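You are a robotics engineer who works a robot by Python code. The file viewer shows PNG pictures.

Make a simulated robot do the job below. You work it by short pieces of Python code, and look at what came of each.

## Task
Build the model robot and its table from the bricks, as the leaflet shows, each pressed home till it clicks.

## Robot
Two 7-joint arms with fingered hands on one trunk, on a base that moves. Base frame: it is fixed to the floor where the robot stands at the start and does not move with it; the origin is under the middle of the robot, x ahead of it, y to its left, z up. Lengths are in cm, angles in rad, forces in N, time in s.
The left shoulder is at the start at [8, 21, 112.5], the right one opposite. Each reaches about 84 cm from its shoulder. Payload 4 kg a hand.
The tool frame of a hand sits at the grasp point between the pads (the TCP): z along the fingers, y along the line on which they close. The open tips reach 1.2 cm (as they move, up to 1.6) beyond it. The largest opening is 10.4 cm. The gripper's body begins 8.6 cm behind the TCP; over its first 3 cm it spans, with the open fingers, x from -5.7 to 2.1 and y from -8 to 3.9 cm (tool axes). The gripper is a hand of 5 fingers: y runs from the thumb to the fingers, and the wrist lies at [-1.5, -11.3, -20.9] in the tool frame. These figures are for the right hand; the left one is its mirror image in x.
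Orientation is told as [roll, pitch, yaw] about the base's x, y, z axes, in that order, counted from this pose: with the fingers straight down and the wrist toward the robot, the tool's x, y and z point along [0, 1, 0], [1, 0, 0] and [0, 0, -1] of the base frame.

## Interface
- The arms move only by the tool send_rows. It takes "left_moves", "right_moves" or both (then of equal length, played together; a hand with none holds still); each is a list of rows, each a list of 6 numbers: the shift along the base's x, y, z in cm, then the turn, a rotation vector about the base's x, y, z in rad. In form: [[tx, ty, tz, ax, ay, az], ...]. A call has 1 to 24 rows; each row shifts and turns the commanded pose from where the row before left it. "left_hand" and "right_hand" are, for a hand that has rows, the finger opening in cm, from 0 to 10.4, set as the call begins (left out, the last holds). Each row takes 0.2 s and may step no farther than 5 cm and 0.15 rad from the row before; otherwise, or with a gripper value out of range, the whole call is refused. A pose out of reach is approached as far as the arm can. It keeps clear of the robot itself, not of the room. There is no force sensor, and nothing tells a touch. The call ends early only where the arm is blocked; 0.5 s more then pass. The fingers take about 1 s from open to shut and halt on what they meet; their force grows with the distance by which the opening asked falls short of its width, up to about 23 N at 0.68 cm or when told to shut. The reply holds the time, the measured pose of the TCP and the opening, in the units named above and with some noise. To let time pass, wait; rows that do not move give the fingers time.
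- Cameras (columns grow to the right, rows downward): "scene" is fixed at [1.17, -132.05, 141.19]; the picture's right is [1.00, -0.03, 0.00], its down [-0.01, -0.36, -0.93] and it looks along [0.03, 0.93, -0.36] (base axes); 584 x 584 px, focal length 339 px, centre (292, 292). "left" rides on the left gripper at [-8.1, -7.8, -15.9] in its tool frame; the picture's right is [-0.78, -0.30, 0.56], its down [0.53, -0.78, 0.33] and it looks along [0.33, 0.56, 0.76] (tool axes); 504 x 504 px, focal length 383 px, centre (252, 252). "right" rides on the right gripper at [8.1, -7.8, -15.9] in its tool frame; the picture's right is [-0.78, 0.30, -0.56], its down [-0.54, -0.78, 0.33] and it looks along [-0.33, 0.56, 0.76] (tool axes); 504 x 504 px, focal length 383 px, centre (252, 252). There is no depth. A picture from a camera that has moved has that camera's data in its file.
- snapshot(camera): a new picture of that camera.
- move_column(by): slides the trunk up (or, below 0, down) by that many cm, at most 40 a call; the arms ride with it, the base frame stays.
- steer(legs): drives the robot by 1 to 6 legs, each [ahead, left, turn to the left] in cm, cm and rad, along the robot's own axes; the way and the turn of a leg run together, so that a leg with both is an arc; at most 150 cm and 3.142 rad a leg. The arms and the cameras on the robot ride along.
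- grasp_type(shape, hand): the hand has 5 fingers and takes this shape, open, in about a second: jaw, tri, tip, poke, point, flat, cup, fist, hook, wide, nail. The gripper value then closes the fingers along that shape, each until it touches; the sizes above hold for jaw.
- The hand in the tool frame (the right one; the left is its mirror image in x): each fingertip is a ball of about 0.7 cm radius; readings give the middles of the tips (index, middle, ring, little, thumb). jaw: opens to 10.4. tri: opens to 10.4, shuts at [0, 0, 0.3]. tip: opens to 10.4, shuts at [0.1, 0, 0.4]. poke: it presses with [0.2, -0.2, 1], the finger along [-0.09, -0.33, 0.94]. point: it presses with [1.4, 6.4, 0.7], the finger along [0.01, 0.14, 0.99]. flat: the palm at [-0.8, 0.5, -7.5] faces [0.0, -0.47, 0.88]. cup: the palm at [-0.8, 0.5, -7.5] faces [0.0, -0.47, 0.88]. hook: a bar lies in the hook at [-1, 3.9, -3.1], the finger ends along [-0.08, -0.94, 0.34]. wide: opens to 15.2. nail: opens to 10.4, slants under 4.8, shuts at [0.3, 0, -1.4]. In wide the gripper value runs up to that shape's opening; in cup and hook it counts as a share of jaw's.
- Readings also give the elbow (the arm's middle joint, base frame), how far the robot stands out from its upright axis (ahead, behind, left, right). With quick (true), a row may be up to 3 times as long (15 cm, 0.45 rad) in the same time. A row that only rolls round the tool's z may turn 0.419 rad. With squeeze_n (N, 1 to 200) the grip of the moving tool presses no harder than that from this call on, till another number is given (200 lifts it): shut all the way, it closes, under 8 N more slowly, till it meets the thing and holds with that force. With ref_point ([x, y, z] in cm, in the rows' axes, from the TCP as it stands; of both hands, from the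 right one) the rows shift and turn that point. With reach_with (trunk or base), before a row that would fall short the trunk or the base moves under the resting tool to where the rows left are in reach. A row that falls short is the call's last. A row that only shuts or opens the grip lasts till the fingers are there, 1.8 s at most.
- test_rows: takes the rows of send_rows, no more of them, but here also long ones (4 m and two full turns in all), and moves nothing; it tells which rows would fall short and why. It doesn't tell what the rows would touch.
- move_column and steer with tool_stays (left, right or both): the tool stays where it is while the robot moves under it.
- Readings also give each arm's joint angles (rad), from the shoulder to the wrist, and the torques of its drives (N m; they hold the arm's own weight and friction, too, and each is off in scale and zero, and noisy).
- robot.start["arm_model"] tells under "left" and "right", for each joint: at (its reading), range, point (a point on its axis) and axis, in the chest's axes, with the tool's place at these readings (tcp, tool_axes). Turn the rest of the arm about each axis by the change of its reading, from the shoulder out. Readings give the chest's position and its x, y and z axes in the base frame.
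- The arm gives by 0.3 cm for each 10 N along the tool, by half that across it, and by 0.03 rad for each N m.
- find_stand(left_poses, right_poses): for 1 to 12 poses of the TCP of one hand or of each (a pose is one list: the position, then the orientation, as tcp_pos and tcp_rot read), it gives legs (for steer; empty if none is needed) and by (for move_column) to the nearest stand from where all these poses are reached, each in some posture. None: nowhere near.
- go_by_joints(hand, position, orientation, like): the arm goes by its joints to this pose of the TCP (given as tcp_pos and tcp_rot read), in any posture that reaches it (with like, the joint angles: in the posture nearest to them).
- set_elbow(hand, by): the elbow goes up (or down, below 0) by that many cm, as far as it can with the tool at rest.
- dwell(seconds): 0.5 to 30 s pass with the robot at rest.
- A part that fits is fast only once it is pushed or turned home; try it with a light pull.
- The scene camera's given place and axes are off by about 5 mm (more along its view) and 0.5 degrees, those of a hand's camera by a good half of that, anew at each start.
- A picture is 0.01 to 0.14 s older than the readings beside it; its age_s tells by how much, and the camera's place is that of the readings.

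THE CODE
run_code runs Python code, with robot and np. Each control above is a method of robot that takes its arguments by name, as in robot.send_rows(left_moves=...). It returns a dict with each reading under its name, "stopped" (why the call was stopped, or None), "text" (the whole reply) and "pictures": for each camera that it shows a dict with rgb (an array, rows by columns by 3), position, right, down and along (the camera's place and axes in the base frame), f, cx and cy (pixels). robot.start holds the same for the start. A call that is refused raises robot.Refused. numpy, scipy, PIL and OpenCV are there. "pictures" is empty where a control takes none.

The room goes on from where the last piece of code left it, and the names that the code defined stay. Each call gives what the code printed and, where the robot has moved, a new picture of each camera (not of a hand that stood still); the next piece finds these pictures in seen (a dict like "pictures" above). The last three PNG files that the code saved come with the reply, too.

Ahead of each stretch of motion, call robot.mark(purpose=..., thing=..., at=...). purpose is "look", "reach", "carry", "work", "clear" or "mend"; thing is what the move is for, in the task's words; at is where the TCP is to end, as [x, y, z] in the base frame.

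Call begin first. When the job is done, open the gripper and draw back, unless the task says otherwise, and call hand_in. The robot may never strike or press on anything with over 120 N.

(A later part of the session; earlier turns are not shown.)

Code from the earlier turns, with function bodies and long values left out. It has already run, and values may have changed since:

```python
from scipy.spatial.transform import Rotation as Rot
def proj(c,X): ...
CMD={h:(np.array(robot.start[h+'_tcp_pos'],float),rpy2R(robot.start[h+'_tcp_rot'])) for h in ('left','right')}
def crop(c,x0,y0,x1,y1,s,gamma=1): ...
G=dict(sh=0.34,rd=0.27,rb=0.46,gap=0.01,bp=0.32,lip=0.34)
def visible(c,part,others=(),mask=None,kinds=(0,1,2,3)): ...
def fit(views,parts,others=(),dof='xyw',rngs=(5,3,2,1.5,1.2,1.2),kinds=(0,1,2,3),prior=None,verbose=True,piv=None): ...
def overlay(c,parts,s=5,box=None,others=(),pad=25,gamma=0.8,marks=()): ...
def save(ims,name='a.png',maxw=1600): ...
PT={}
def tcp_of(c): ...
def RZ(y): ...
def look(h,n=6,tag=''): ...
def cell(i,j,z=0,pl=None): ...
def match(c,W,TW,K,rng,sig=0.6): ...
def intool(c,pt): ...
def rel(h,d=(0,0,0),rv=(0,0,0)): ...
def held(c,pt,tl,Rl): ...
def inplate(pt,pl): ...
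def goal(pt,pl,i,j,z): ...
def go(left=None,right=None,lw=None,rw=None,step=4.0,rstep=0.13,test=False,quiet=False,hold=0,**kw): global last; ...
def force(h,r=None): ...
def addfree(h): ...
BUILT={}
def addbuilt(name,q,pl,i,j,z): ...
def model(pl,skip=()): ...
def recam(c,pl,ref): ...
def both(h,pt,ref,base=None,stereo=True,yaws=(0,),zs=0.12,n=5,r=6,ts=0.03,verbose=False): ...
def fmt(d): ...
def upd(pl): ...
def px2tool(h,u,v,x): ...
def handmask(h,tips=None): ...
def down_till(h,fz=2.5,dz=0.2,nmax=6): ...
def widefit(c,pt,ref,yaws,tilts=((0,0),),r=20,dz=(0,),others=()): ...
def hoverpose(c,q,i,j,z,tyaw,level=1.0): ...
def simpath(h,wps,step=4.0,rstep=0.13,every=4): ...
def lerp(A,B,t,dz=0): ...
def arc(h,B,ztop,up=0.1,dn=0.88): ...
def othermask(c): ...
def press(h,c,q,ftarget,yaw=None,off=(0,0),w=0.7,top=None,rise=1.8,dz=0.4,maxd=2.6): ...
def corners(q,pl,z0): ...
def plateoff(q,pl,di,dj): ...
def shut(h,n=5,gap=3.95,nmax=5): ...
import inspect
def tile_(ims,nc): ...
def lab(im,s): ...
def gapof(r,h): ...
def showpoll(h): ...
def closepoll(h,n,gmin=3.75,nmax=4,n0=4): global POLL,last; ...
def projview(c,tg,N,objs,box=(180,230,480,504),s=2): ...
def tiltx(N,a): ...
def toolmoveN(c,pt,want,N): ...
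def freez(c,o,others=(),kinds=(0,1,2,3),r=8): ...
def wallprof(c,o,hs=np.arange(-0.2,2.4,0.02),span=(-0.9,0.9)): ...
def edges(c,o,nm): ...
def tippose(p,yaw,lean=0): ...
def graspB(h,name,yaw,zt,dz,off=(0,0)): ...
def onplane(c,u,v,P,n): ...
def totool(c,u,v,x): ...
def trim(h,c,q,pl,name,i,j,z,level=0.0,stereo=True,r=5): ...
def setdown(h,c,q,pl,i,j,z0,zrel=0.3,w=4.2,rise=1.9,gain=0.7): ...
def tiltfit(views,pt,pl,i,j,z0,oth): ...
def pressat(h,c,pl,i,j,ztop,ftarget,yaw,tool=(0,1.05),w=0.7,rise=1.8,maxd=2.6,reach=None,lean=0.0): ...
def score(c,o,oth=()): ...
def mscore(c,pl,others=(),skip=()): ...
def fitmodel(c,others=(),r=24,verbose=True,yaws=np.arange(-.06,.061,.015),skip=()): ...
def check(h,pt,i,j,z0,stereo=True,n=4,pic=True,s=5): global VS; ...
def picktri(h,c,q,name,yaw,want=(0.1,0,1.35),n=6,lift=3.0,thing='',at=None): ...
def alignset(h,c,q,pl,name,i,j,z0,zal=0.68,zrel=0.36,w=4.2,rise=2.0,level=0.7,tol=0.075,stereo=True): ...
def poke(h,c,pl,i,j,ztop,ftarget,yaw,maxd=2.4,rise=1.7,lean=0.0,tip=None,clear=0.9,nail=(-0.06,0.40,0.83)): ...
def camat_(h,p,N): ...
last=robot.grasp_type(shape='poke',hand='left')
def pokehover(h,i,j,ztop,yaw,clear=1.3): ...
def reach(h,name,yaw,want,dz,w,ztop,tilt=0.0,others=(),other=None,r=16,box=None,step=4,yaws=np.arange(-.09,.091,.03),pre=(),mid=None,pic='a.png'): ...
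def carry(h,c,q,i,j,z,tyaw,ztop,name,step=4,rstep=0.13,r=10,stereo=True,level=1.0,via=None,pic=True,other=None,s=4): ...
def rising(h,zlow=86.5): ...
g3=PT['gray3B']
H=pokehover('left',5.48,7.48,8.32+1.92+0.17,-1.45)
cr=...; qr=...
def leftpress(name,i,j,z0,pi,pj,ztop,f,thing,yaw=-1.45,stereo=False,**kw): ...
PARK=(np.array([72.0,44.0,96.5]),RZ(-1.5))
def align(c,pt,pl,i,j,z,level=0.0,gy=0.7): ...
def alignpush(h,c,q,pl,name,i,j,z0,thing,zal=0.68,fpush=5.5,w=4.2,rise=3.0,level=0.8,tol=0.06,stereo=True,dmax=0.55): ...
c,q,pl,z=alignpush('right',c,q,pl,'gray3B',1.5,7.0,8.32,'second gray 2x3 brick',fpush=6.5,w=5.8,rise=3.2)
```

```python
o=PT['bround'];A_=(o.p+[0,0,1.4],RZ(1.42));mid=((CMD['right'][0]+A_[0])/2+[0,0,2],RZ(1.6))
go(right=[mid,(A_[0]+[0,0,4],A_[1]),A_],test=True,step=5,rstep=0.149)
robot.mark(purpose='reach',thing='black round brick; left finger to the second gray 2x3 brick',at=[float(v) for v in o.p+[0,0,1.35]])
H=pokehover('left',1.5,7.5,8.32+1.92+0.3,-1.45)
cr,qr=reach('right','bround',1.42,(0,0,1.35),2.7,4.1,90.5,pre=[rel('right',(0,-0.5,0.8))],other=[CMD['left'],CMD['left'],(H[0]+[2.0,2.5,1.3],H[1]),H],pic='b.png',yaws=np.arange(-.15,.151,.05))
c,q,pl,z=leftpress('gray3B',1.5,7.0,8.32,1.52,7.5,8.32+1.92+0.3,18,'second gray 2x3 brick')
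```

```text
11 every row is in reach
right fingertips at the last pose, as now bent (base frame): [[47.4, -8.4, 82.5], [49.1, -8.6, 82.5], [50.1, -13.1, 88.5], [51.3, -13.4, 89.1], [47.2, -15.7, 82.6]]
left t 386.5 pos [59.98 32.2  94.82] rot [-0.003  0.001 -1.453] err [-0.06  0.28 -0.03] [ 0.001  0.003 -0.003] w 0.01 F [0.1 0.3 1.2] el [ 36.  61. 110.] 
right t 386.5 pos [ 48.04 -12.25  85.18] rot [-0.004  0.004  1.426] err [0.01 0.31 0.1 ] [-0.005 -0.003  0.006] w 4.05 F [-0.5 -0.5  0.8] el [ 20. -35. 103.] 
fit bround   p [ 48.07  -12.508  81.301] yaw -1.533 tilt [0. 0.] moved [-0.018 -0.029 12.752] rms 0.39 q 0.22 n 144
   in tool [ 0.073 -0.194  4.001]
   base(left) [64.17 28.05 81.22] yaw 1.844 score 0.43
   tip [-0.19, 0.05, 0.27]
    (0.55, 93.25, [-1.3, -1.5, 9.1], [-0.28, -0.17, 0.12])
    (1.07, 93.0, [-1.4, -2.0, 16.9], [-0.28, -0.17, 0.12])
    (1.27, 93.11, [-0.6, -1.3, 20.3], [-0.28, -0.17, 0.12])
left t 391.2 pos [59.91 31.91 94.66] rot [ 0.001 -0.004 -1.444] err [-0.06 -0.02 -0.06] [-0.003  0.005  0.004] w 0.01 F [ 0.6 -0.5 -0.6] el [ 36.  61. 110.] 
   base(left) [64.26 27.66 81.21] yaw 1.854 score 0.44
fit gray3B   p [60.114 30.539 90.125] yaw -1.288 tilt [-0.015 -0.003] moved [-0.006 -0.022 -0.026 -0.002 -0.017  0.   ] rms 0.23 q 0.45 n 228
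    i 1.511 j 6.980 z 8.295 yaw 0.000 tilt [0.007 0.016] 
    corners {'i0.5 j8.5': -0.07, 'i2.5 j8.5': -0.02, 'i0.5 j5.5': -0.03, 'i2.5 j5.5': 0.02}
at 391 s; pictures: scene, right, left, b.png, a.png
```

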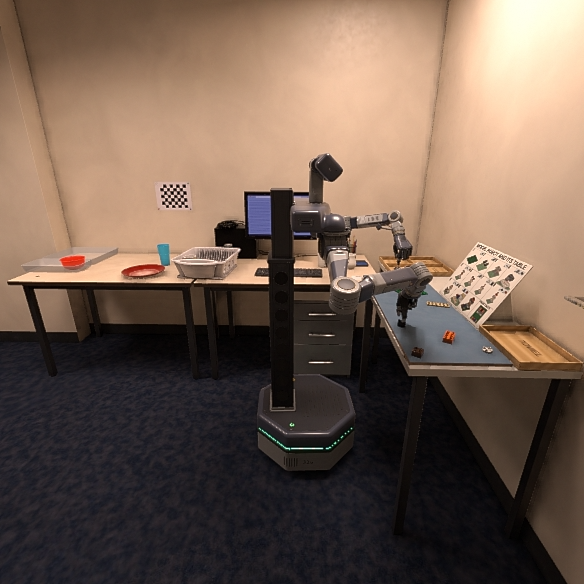

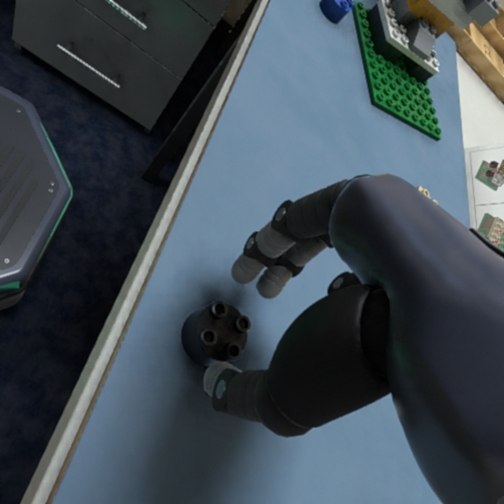

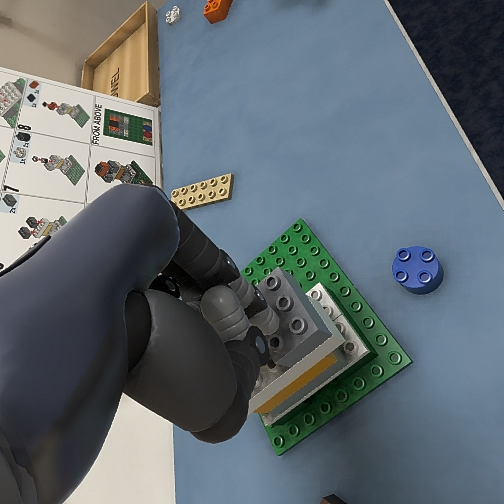

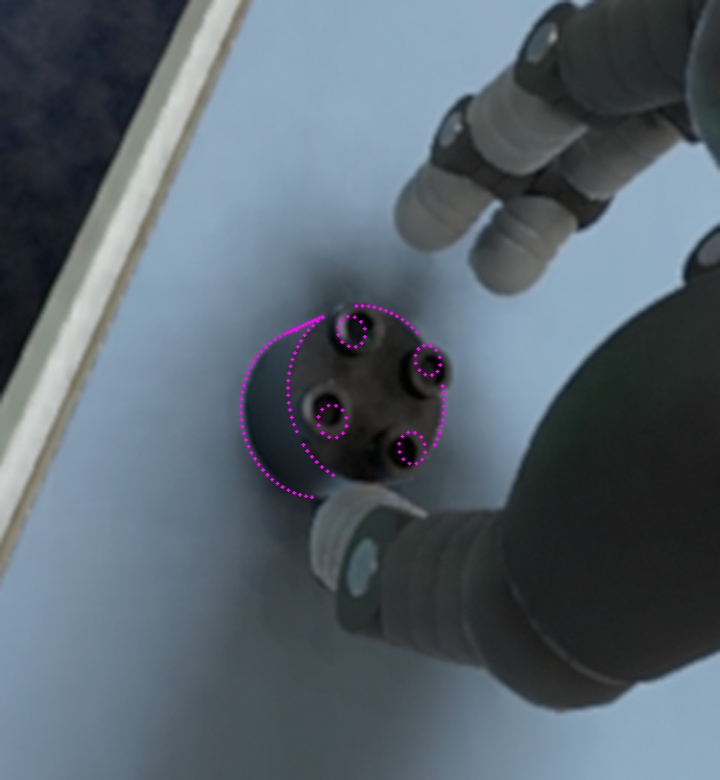

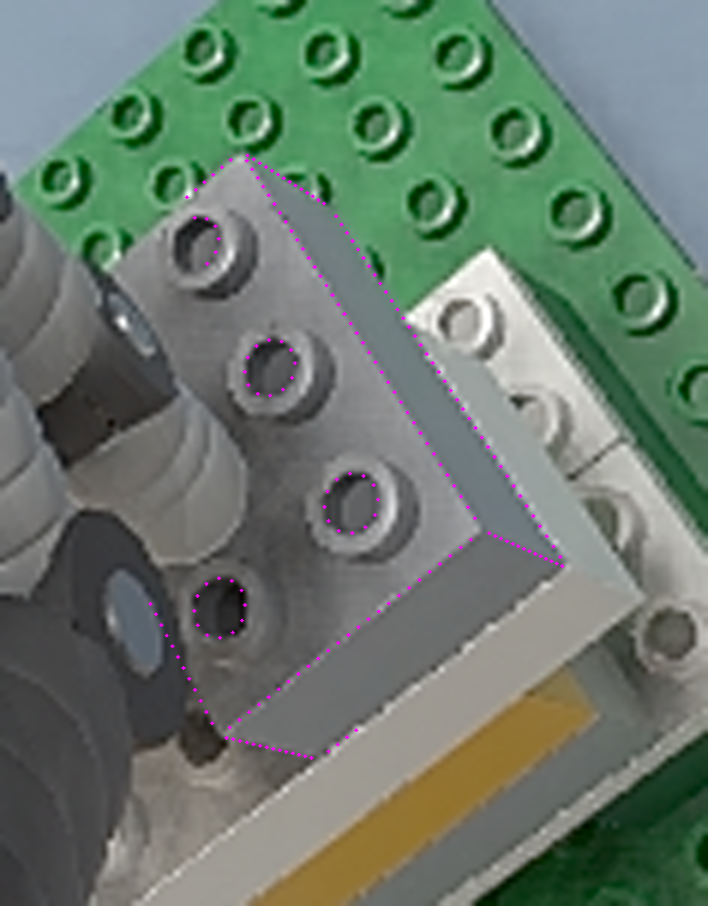

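```python
addbuilt('gray3B',q,pl,1.5,7.0,8.32)
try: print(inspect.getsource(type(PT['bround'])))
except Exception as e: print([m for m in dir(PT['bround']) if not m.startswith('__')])
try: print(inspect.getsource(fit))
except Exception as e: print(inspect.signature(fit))
def kscore(c,o,oth=(),kinds=(3,)):
    X,T,K=visible(c,o,oth);m_=np.isin(K,kinds)
    if m_.sum()<4: return 0,0
    X,T,K=X[m_],T[m_],K[m_];m,n,w=match(c,o.p+X@o.R.T,T@o.R.T,K,1.2);e=((proj(c,o.p+X@o.R.T)-m)*n).sum(1);return (w/(1+(e/.5)**2)).sum(),len(w)
cr=look('right',6)
o=qr.copy(qr.p,Rot.from_euler('z',-1.72).as_matrix())
for gap in (0.02,0.05,0.08,0.11):
    G['gap']=gap;o2=o.copy();fit(cr,o2,(),dof='xy',rngs=(2,1.5,1.2),verbose=False);fit(cr,o2,(),dof='w',kinds=(3,),rngs=(2,1.5,1.2),verbose=False);s_1=kscore(cr,o2,kinds=(0,1,2));s_2=kscore(cr,o2)
    print(gap,o2.p.round(2),round(o2.yaw,3),round(s_1[0]/s_1[1],2),round(s_2[0]/s_2[1],2))
G['gap']=0.02
save([overlay(cr,[o2],9,(170,290,270,380),gamma=.5)],'a.png',2000)
```

```text
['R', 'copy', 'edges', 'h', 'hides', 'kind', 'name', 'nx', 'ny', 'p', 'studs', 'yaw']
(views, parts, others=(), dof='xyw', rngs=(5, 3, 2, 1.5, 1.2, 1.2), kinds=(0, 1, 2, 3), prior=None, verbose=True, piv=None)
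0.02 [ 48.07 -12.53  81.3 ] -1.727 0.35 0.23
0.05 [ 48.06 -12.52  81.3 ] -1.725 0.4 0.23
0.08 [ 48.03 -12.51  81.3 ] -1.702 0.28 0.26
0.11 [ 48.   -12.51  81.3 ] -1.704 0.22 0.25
at 391 s; pictures: a.png
```

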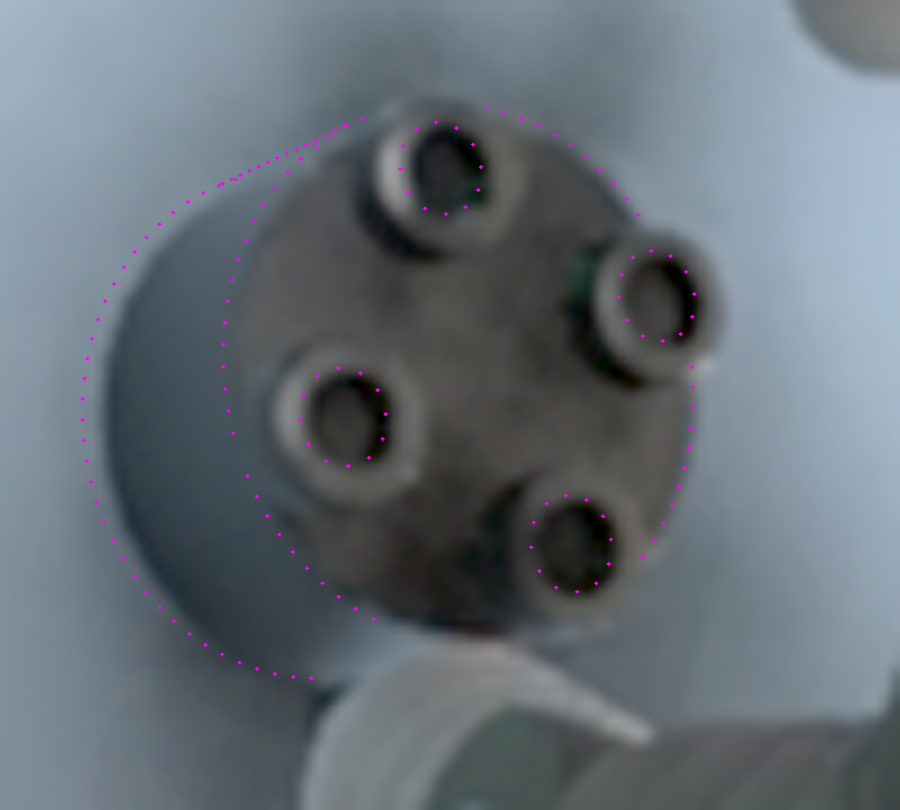

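```python
Part=type(PT['bround']);print(PT['bround'].kind,PT['tile'].kind,PT['tile'].nx,PT['tile'].ny,PT['tile'].h)
if not hasattr(Part,'_edges'):
    Part._edges=Part.edges
    def _e(self,*a,**k):
        g=G['gap']
        if self.kind==PT['bround'].kind: G['gap']=0.055
        try: return Part._edges(self,*a,**k)
        finally: G['gap']=g
    Part.edges=_e
if '_fit' not in globals():
    _fit=fit
    def fit(views,parts,others=(),dof='xyw',**kw):
        p0=parts[0] if isinstance(parts,(list,tuple)) else parts
        if p0.kind==PT['bround'].kind and 'w' in dof:
            pr=dict(kw.get('prior') or {});pr.setdefault('w',0.08);kw['prior']=pr
        return _fit(views,parts,others,dof=dof,**kw)
qr=o.copy();fit(cr,qr,(),dof='xyw',rngs=(2,1.5,1.2));PT['bround']=qr.copy()
PARK=(np.array([72.0,44.0,97.5]),RZ(-1.5))
robot.mark(purpose='reach',thing='black round brick',at=[float(v) for v in qr.p+[0,0,1.35]])
c,q=picktri('right',cr,qr,'bround',qr.yaw+np.pi,want=(0.0,0.1,1.4),thing='black round brick',at=cell(3.5,7.5,8.32+1.4))
save([overlay(c,[q],8,(170,260,290,380),gamma=.5)],'a.png',2000)
```

```text
round tile 2 2 0.64
fit bround   p [ 48.06  -12.512  81.301] yaw -1.722 tilt [0. 0.] moved [-0.011 -0.004 -0.002] rms 0.37 q 0.30 n 109
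right t 392.3 pos [ 47.81 -12.66  82.58] rot [-0.002  0.002  1.415] err [-0.12  0.19  0.11] [-0.006 -0.006 -0.001] w 4.05 F [-0.5 -0.5  1. ] el [ 20. -35. 102.] 
right t 393.4 pos [ 47.78 -12.65  82.55] rot [-0.002  0.004  1.415] err [-0.15  0.2   0.08] [-0.008 -0.005 -0.001] w 2.58 F [-0.3 -0.1  0.5] el [ 20. -35. 102.] 
   tips [[0.9, 1.8, 0.34], [-0.87, 2.1, 0.29], [-0.03, -2.07, 0.33]]
right t 394.4 pos [ 47.69 -12.5   85.62] rot [-0.002  0.004  1.413] err [-0.24  0.35  0.15] [-0.008 -0.005 -0.003] w 2.63 F [ 0.1 -0.4  0.7] el [ 19. -35. 103.] 
   tips [[0.9, 1.8, 0.34], [-0.86, 2.04, 0.22], [-0.03, -2.07, 0.33]]
  score 0.30 in tool [-0.269 -0.104  1.582] yaw -1.663 tilt [-0.043  0.032] z 84.14
  score 0.22 in tool [-0.308  0.031  4.14 ] yaw -1.871 tilt [0.062 0.047] z 81.58
at 394 s; pictures: scene, right, b.png, a.png
```

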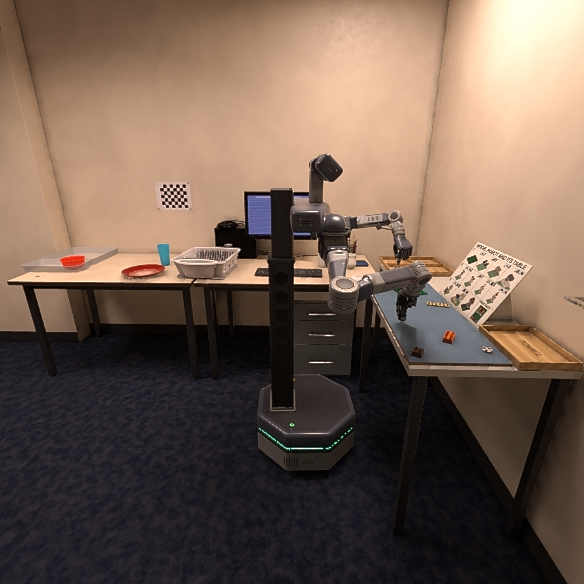

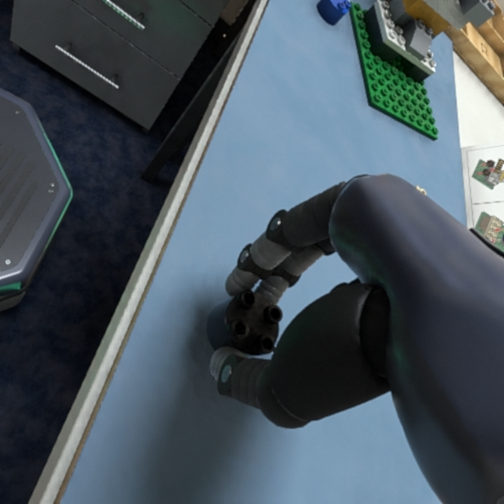

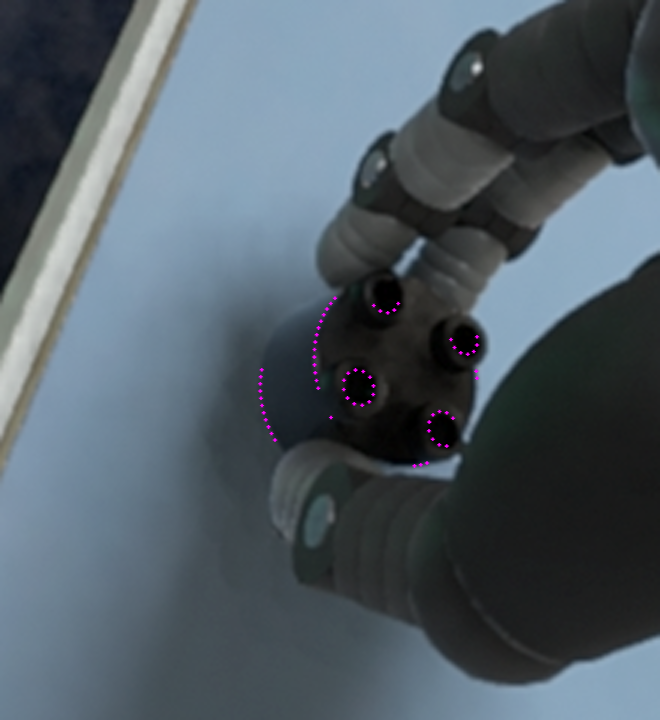

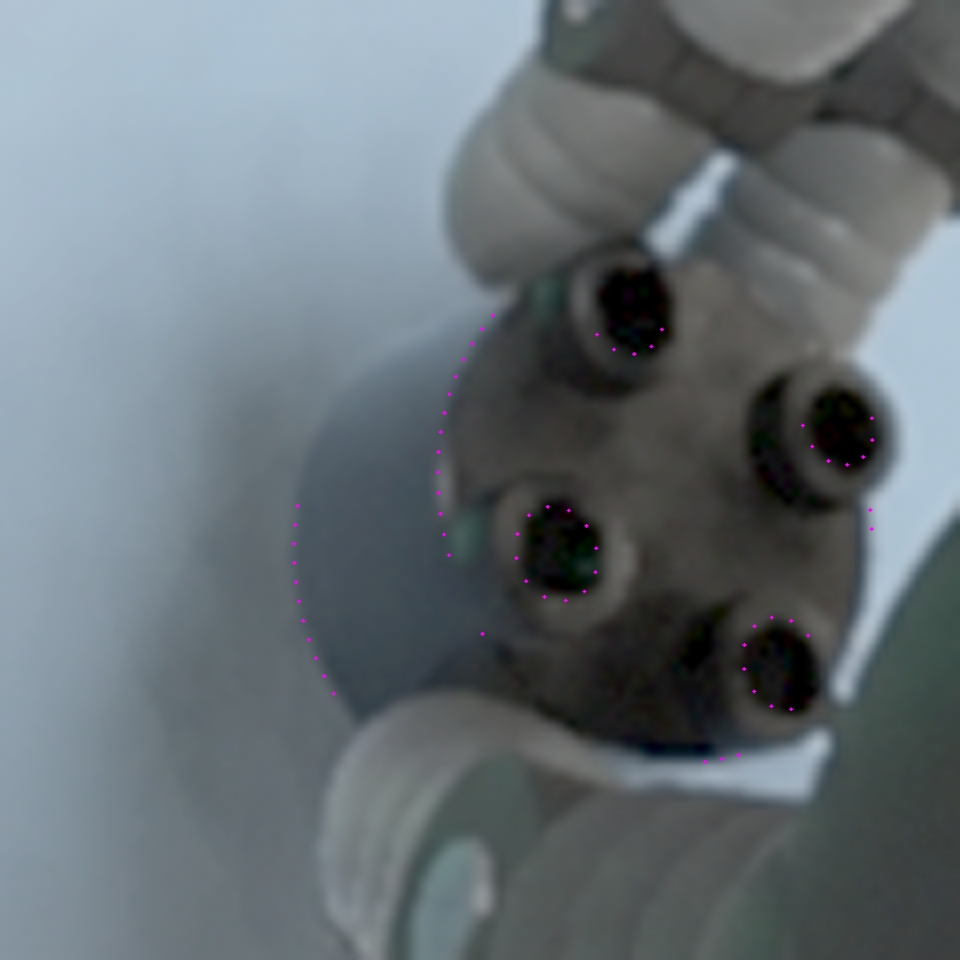

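```python
import inspect
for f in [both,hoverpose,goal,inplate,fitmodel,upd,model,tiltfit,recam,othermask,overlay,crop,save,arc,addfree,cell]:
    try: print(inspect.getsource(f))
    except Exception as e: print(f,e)
print(CMD);print(PARK);print(BUILT)
for k,v in PT.items(): print(k,v.kind,v.nx,v.ny,v.h,v.p.round(2),round(v.yaw,3))
from PIL import Image
ims=[robot.snapshot(camera=k)['pictures'][k]['rgb'] for k in ('scene','left','right')]
Image.fromarray(ims[0]).resize((1168,1168)).save('s.png')
Image.fromarray(np.hstack(ims[1:])).resize((2016,1008)).save('a.png')
```

```text
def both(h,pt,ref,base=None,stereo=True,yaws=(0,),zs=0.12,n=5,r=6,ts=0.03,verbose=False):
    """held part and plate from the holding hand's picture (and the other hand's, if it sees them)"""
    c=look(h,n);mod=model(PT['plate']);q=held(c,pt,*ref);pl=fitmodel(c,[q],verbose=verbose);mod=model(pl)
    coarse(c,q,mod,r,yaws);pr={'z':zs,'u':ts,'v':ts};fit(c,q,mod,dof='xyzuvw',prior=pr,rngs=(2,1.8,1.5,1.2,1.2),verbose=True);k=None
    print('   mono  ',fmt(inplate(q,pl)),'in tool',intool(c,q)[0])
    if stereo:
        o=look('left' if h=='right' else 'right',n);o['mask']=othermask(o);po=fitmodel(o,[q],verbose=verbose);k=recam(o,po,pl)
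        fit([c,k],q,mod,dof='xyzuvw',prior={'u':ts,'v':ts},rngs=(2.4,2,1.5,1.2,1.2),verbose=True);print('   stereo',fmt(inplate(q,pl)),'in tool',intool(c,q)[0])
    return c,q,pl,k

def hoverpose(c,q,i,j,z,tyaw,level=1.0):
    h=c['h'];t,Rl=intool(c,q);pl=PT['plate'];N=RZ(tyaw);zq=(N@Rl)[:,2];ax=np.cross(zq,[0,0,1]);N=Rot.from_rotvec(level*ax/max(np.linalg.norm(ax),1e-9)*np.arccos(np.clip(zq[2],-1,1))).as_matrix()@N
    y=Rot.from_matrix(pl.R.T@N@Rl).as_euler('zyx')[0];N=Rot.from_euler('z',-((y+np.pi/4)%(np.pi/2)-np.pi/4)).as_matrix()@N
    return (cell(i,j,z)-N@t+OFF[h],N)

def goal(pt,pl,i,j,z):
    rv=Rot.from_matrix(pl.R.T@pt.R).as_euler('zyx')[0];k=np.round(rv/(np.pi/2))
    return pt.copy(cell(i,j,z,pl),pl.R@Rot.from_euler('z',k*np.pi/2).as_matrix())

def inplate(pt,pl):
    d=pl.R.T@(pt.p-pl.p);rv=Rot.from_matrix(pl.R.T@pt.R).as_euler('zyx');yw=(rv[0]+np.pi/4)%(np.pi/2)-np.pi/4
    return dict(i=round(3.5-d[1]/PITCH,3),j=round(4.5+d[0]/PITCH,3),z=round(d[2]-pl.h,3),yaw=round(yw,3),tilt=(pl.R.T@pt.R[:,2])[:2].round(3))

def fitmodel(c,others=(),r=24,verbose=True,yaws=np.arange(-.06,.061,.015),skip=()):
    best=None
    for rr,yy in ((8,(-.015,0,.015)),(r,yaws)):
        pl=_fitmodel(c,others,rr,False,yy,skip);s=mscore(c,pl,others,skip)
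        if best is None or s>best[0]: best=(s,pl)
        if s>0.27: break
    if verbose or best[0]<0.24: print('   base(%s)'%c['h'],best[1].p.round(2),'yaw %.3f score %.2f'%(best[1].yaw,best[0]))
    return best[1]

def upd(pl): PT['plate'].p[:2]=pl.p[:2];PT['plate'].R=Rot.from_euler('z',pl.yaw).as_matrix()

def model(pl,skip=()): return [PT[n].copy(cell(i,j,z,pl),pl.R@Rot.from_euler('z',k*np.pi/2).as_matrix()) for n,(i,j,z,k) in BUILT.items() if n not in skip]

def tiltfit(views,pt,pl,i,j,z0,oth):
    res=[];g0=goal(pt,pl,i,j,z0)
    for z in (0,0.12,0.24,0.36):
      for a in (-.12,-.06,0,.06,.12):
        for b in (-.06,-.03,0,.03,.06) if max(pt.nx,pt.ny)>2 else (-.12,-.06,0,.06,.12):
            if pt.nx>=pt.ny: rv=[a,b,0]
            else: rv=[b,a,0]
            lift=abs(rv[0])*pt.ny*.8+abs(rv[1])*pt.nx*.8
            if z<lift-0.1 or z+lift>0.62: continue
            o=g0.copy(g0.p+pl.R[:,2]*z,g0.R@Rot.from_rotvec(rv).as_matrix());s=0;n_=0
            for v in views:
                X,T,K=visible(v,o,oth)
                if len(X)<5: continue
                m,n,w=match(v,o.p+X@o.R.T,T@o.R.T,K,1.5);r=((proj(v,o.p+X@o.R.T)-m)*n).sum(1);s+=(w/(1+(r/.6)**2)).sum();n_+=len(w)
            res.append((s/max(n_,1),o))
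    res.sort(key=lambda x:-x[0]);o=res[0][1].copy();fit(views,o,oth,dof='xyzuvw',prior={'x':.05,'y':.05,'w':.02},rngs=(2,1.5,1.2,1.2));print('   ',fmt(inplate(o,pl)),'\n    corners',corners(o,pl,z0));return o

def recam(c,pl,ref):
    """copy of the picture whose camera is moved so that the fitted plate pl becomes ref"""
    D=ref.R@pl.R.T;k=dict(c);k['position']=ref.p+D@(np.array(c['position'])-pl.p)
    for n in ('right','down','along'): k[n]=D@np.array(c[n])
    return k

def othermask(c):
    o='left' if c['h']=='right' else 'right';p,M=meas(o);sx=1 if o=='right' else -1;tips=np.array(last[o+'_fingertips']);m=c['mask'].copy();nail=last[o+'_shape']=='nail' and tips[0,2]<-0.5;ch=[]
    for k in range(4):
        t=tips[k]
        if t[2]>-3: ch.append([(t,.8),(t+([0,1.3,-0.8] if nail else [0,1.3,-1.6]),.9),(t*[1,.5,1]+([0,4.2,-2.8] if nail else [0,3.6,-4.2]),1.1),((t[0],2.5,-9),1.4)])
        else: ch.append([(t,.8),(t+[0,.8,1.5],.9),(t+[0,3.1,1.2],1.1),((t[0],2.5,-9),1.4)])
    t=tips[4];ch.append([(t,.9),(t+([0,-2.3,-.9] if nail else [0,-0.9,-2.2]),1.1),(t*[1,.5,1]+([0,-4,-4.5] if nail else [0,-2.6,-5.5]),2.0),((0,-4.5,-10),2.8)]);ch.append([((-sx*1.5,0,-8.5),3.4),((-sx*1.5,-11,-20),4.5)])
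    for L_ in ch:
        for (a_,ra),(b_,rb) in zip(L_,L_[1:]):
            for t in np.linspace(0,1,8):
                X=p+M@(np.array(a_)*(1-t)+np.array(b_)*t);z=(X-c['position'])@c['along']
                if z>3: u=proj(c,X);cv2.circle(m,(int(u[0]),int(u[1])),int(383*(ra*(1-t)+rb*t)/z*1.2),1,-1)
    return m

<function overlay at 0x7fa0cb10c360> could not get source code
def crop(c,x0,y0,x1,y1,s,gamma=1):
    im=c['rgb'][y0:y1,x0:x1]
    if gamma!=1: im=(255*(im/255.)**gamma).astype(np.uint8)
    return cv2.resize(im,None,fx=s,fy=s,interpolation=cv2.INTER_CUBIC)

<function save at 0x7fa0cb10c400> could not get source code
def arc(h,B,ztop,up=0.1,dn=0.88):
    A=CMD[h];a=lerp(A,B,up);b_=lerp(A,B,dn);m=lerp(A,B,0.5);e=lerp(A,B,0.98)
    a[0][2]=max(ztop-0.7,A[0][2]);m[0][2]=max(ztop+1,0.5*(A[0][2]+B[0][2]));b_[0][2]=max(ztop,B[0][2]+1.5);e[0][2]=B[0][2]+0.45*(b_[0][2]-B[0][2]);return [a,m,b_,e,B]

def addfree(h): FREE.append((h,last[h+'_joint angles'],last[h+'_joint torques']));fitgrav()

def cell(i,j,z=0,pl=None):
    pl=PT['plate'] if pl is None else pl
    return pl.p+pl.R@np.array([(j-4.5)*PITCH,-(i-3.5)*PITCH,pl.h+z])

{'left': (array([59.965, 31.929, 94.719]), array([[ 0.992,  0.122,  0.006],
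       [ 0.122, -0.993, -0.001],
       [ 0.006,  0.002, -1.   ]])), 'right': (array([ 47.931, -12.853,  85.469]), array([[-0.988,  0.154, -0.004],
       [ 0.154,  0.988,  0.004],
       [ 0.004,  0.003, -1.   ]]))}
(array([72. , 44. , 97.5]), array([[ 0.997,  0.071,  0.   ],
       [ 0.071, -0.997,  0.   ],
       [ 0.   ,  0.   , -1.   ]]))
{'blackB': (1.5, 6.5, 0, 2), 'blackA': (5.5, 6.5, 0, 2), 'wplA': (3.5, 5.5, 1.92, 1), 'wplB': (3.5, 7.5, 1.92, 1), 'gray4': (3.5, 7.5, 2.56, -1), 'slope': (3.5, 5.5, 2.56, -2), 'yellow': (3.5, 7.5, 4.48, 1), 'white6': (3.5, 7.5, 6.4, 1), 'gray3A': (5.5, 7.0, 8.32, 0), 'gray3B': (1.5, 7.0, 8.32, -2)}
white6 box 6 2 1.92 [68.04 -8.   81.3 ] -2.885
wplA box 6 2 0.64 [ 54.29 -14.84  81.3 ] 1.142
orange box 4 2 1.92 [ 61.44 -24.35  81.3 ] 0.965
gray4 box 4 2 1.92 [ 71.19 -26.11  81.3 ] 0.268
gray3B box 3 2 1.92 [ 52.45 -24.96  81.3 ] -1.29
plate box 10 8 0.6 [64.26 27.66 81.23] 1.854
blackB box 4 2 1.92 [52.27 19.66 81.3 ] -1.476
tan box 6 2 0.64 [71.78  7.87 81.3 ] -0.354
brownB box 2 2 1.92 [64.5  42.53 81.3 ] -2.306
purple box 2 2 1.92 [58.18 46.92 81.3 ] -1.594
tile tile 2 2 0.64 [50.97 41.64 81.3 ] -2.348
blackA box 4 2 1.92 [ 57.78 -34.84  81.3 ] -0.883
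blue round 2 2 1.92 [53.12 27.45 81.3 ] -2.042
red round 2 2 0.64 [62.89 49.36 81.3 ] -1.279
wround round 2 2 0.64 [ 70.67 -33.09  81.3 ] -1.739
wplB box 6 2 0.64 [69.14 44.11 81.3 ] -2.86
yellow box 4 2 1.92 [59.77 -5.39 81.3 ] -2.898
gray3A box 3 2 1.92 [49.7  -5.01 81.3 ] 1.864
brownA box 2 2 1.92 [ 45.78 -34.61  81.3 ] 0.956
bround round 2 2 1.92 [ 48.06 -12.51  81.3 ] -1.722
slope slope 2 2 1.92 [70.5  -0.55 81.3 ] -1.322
at 394 s; pictures: s.png
```

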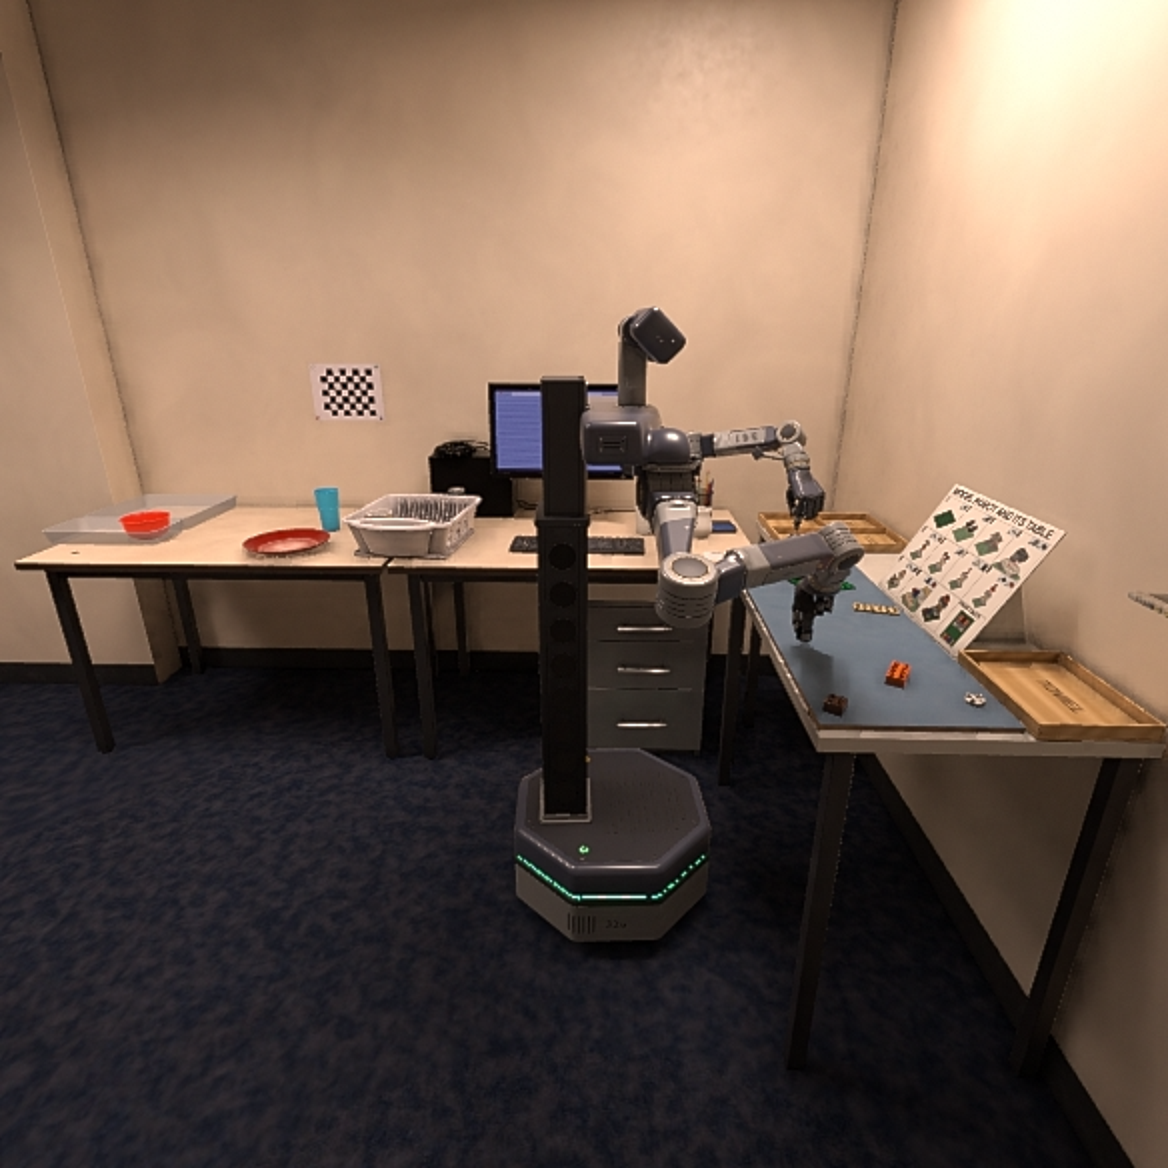

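View /tmp/a.png

```text
The path /tmp/a.png does not exist. Please provide a valid path.
```

```python
import os;print(os.getcwd())
cl=look('left',4);cr_=look('right',4)
save([crop(cl,0,0,504,504,2,0.8),crop(cr_,0,0,504,504,2,0.7)],'a.png',2100)
print(last['text'])
```

```text
/workdir/runs/start0
t: 394.4
left_tcp_pos: [59.91, 31.94, 94.64]
left_tcp_rot: [0.001, -0.004, -1.444]
left_grip_width: 0.01
left_shape: poke
left_fingertips: [[-0.11, 0.1, 0.3], [0.86, -0.47, -4.75], [2.52, -0.62, -5.44], [3.74, -0.83, -6.22], [-0.59, -0.35, -4.06]]
left_joint angles: [0.955, 1.497, -1.377, 1.531, 1.986, -1.339, -0.894]
left_joint torques: [-0.13, 11.97, 5.33, 1.22, 0.75, 0.5, -0.03]
left_elbow: [35.67, 60.77, 109.83]
right_tcp_pos: [47.69, -12.5, 85.62]
right_tcp_rot: [-0.002, 0.004, 1.413]
right_grip_width: 2.63
right_shape: tri
right_fingertips: [[0.9, 1.8, 0.34], [-0.86, 2.04, 0.22], [-2.51, -0.58, -6.29], [-3.6, -0.78, -6.88], [-0.03, -2.07, 0.33]]
right_joint angles: [1.517, 1.272, -1.567, 1.857, 1.857, -1.36, -1.127]
right_joint torques: [0.36, 9.25, 3.69, 1.25, 0.81, 0.23, 0.0]
right_elbow: [19.39, -35.09, 103.37]
right joints allow a turn about the tool's z of: [2.269, -2.618]
trunk travel left (down, up): [-50.0, 34.0]
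robot x, y, heading: [11.85, 14.54, -0.005]
stands out: [54.2, 27.0, 53.4, 56.6]
chest position: [12.44, 14.45, 112.29]
chest axes: [[1.0, -0.0033, -0.0021], [0.0033, 1.0, 0.0002], [0.0021, -0.0002, 1.0]]
at 394 s; pictures: none, as the robot has not moved
```

```python
save([crop(cl,0,0,504,504,1.9,0.8),crop(cr_,0,0,504,504,1.9,0.7)],'a.png',2000)
print(intool(c,q));print(q.R)
```

```text
(array([-0.269, -0.104,  1.582]), array([[-0.063, -0.997,  0.045],
       [-0.998,  0.064,  0.02 ],
       [-0.023, -0.043, -0.999]]))
[[-0.092  0.995 -0.043]
 [-0.995 -0.091  0.032]
 [ 0.028  0.046  0.999]]
at 394 s; pictures: a.png
```

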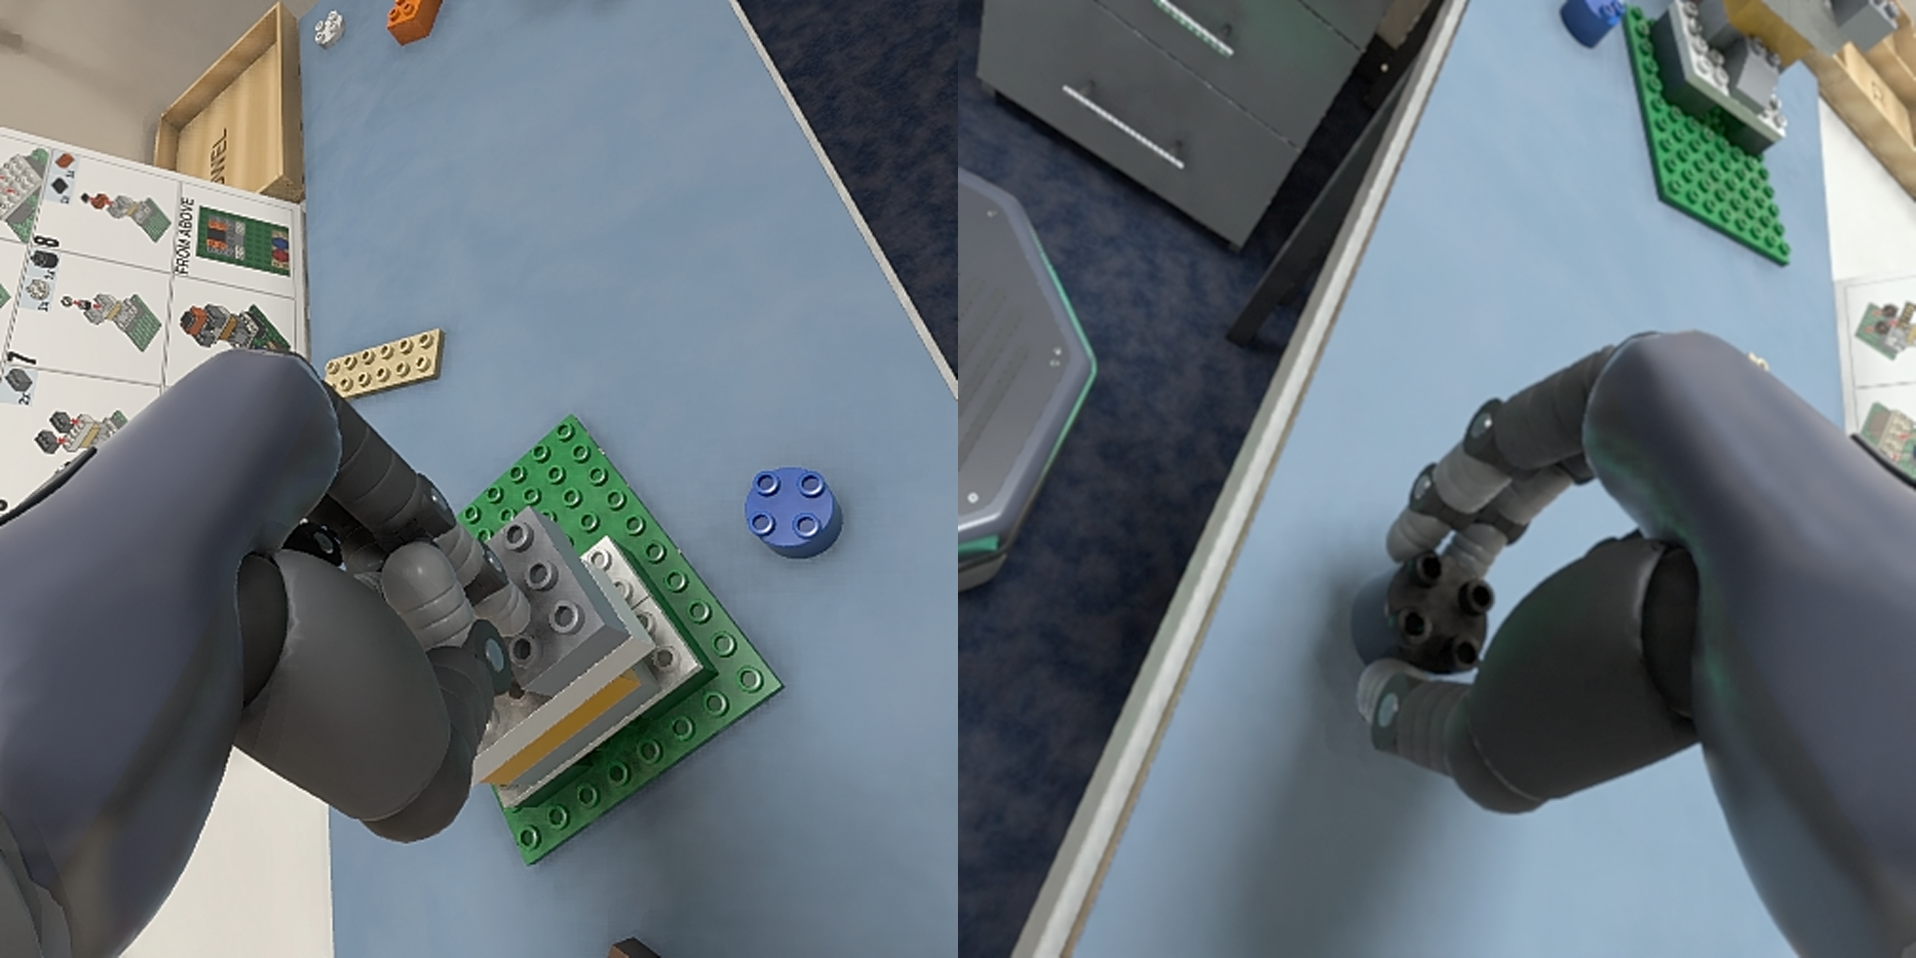

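```python
t_,Rl_=intool(c,q);q=held(c,q,np.array([t_[0],t_[1],1.5]),Rl_)
robot.mark(purpose='carry',thing='black round brick (neck)',at=[float(v) for v in cell(3.5,7.5,8.32+1.5)])
c,q,pl,k=carry('right',c,q,3.5,9.0,10.9,1.8,96,'bround',via=rising('right'),level=0.3,other=[lerp(CMD['left'],PARK,0.5,0.7)]+[PARK]*7,s=5)
```

```text
left t 398.8 pos [71.88 44.18 97.47] rot [-0.005 -0.008 -1.5  ] err [-0.12  0.18 -0.03] [-0.008  0.004 -0.   ] w 0.01 F [ 0.1 -0.1 -0.1] el [ 43.  55. 114.] 
right t 398.8 pos [62.2  34.66 94.33] rot [ 0.008 -0.004  1.79 ] err [0.09 0.34 0.37] [-0.001 -0.006  0.   ] w 2.64 F [ 0.1  0.6 -0.9] el [ 50.  -1. 112.] 
   tips [[0.9, 1.8, 0.34], [-0.86, 2.04, 0.22], [0.09, -2.03, 0.32]]
fit bround   p [62.432 34.475 92.942] yaw -1.331 tilt [-0.039  0.006] moved [-0.032 -0.071 -0.002  0.004 -0.002 -0.001] rms 0.29 q 0.29 n 62
   mono   i 3.564 j 8.963 z 11.108 yaw -0.040 tilt [0.015 0.036] in tool [-0.226 -0.162  1.503]
fit bround   p [62.432 34.479 92.953] yaw -1.333 tilt [-0.042  0.001] moved [-0.006 -0.006  0.011  0.005 -0.003 -0.002] rms 0.27 q 0.30 n 70
   stereo i 3.564 j 8.965 z 11.119 yaw -0.042 tilt [0.011 0.04 ] in tool [-0.227 -0.158  1.492]
at 399 s; pictures: scene, right, left, a.png
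```

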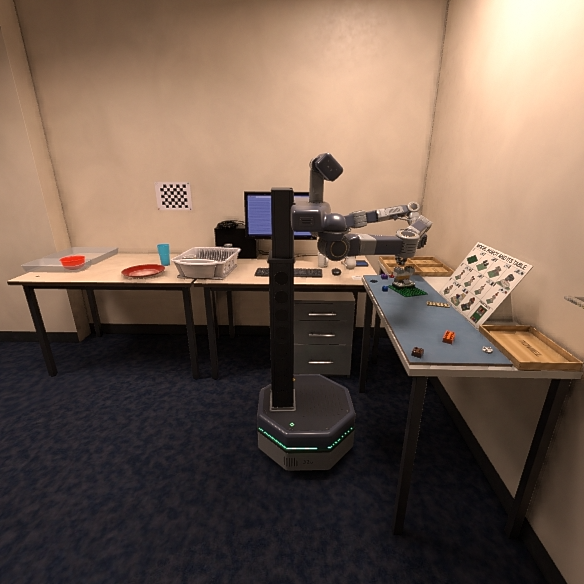

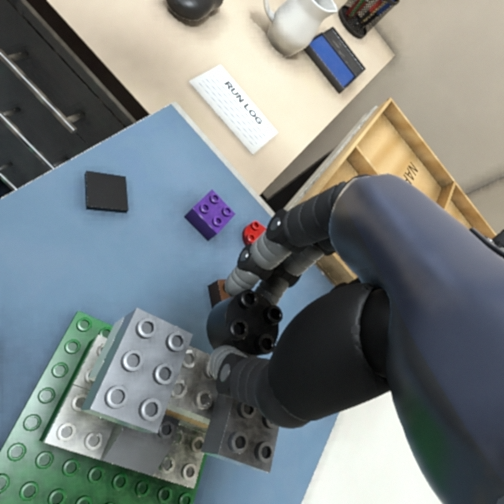

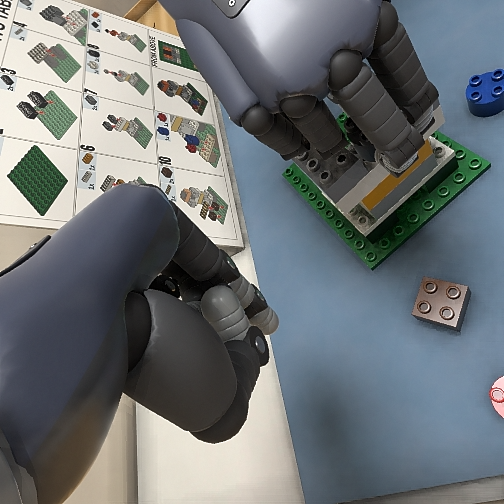

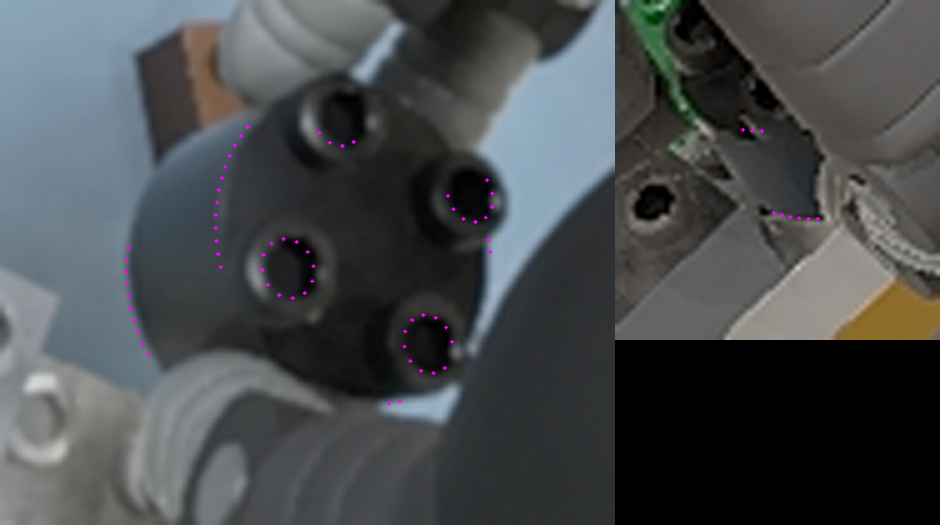

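```python
c,q,pl,k=trim('right',c,q,pl,'bround',3.5,8.9,9.05,level=0.5)
save([overlay(v,[q],5,others=model(pl),gamma=.6) for v in (c,k)],'a.png',2000)
save([overlay(c,model(pl)+[q],4,(60,270,320,504),gamma=.7)],'b.png',2000)
```

```text
right t 400.1 pos [61.97 34.5  92.21] rot [ 0.028 -0.004  1.821] err [-0.1   0.32  0.31] [-0.005 -0.007  0.002] w 2.64 F [0.  0.2 0. ] el [ 50.  -1. 110.] 
fit bround   p [62.164 34.418 90.708] yaw -1.299 tilt [-0.023  0.004] moved [ 0.011  0.004 -0.004 -0.     0.001  0.002] rms 0.34 q 0.30 n 54
   mono   i 3.460 j 8.956 z 8.918 yaw -0.013 tilt [0.009 0.02 ] in tool [-0.237 -0.157  1.496]
fit bround   p [62.165 34.425 90.696] yaw -1.298 tilt [-0.022  0.004] moved [ 0.003  0.007 -0.012 -0.     0.001  0.002] rms 0.32 q 0.30 n 60
   stereo i 3.462 j 8.959 z 8.906 yaw -0.011 tilt [0.009 0.019] in tool [-0.24  -0.151  1.508]
at 400 s; pictures: scene, right, a.png, b.png
```

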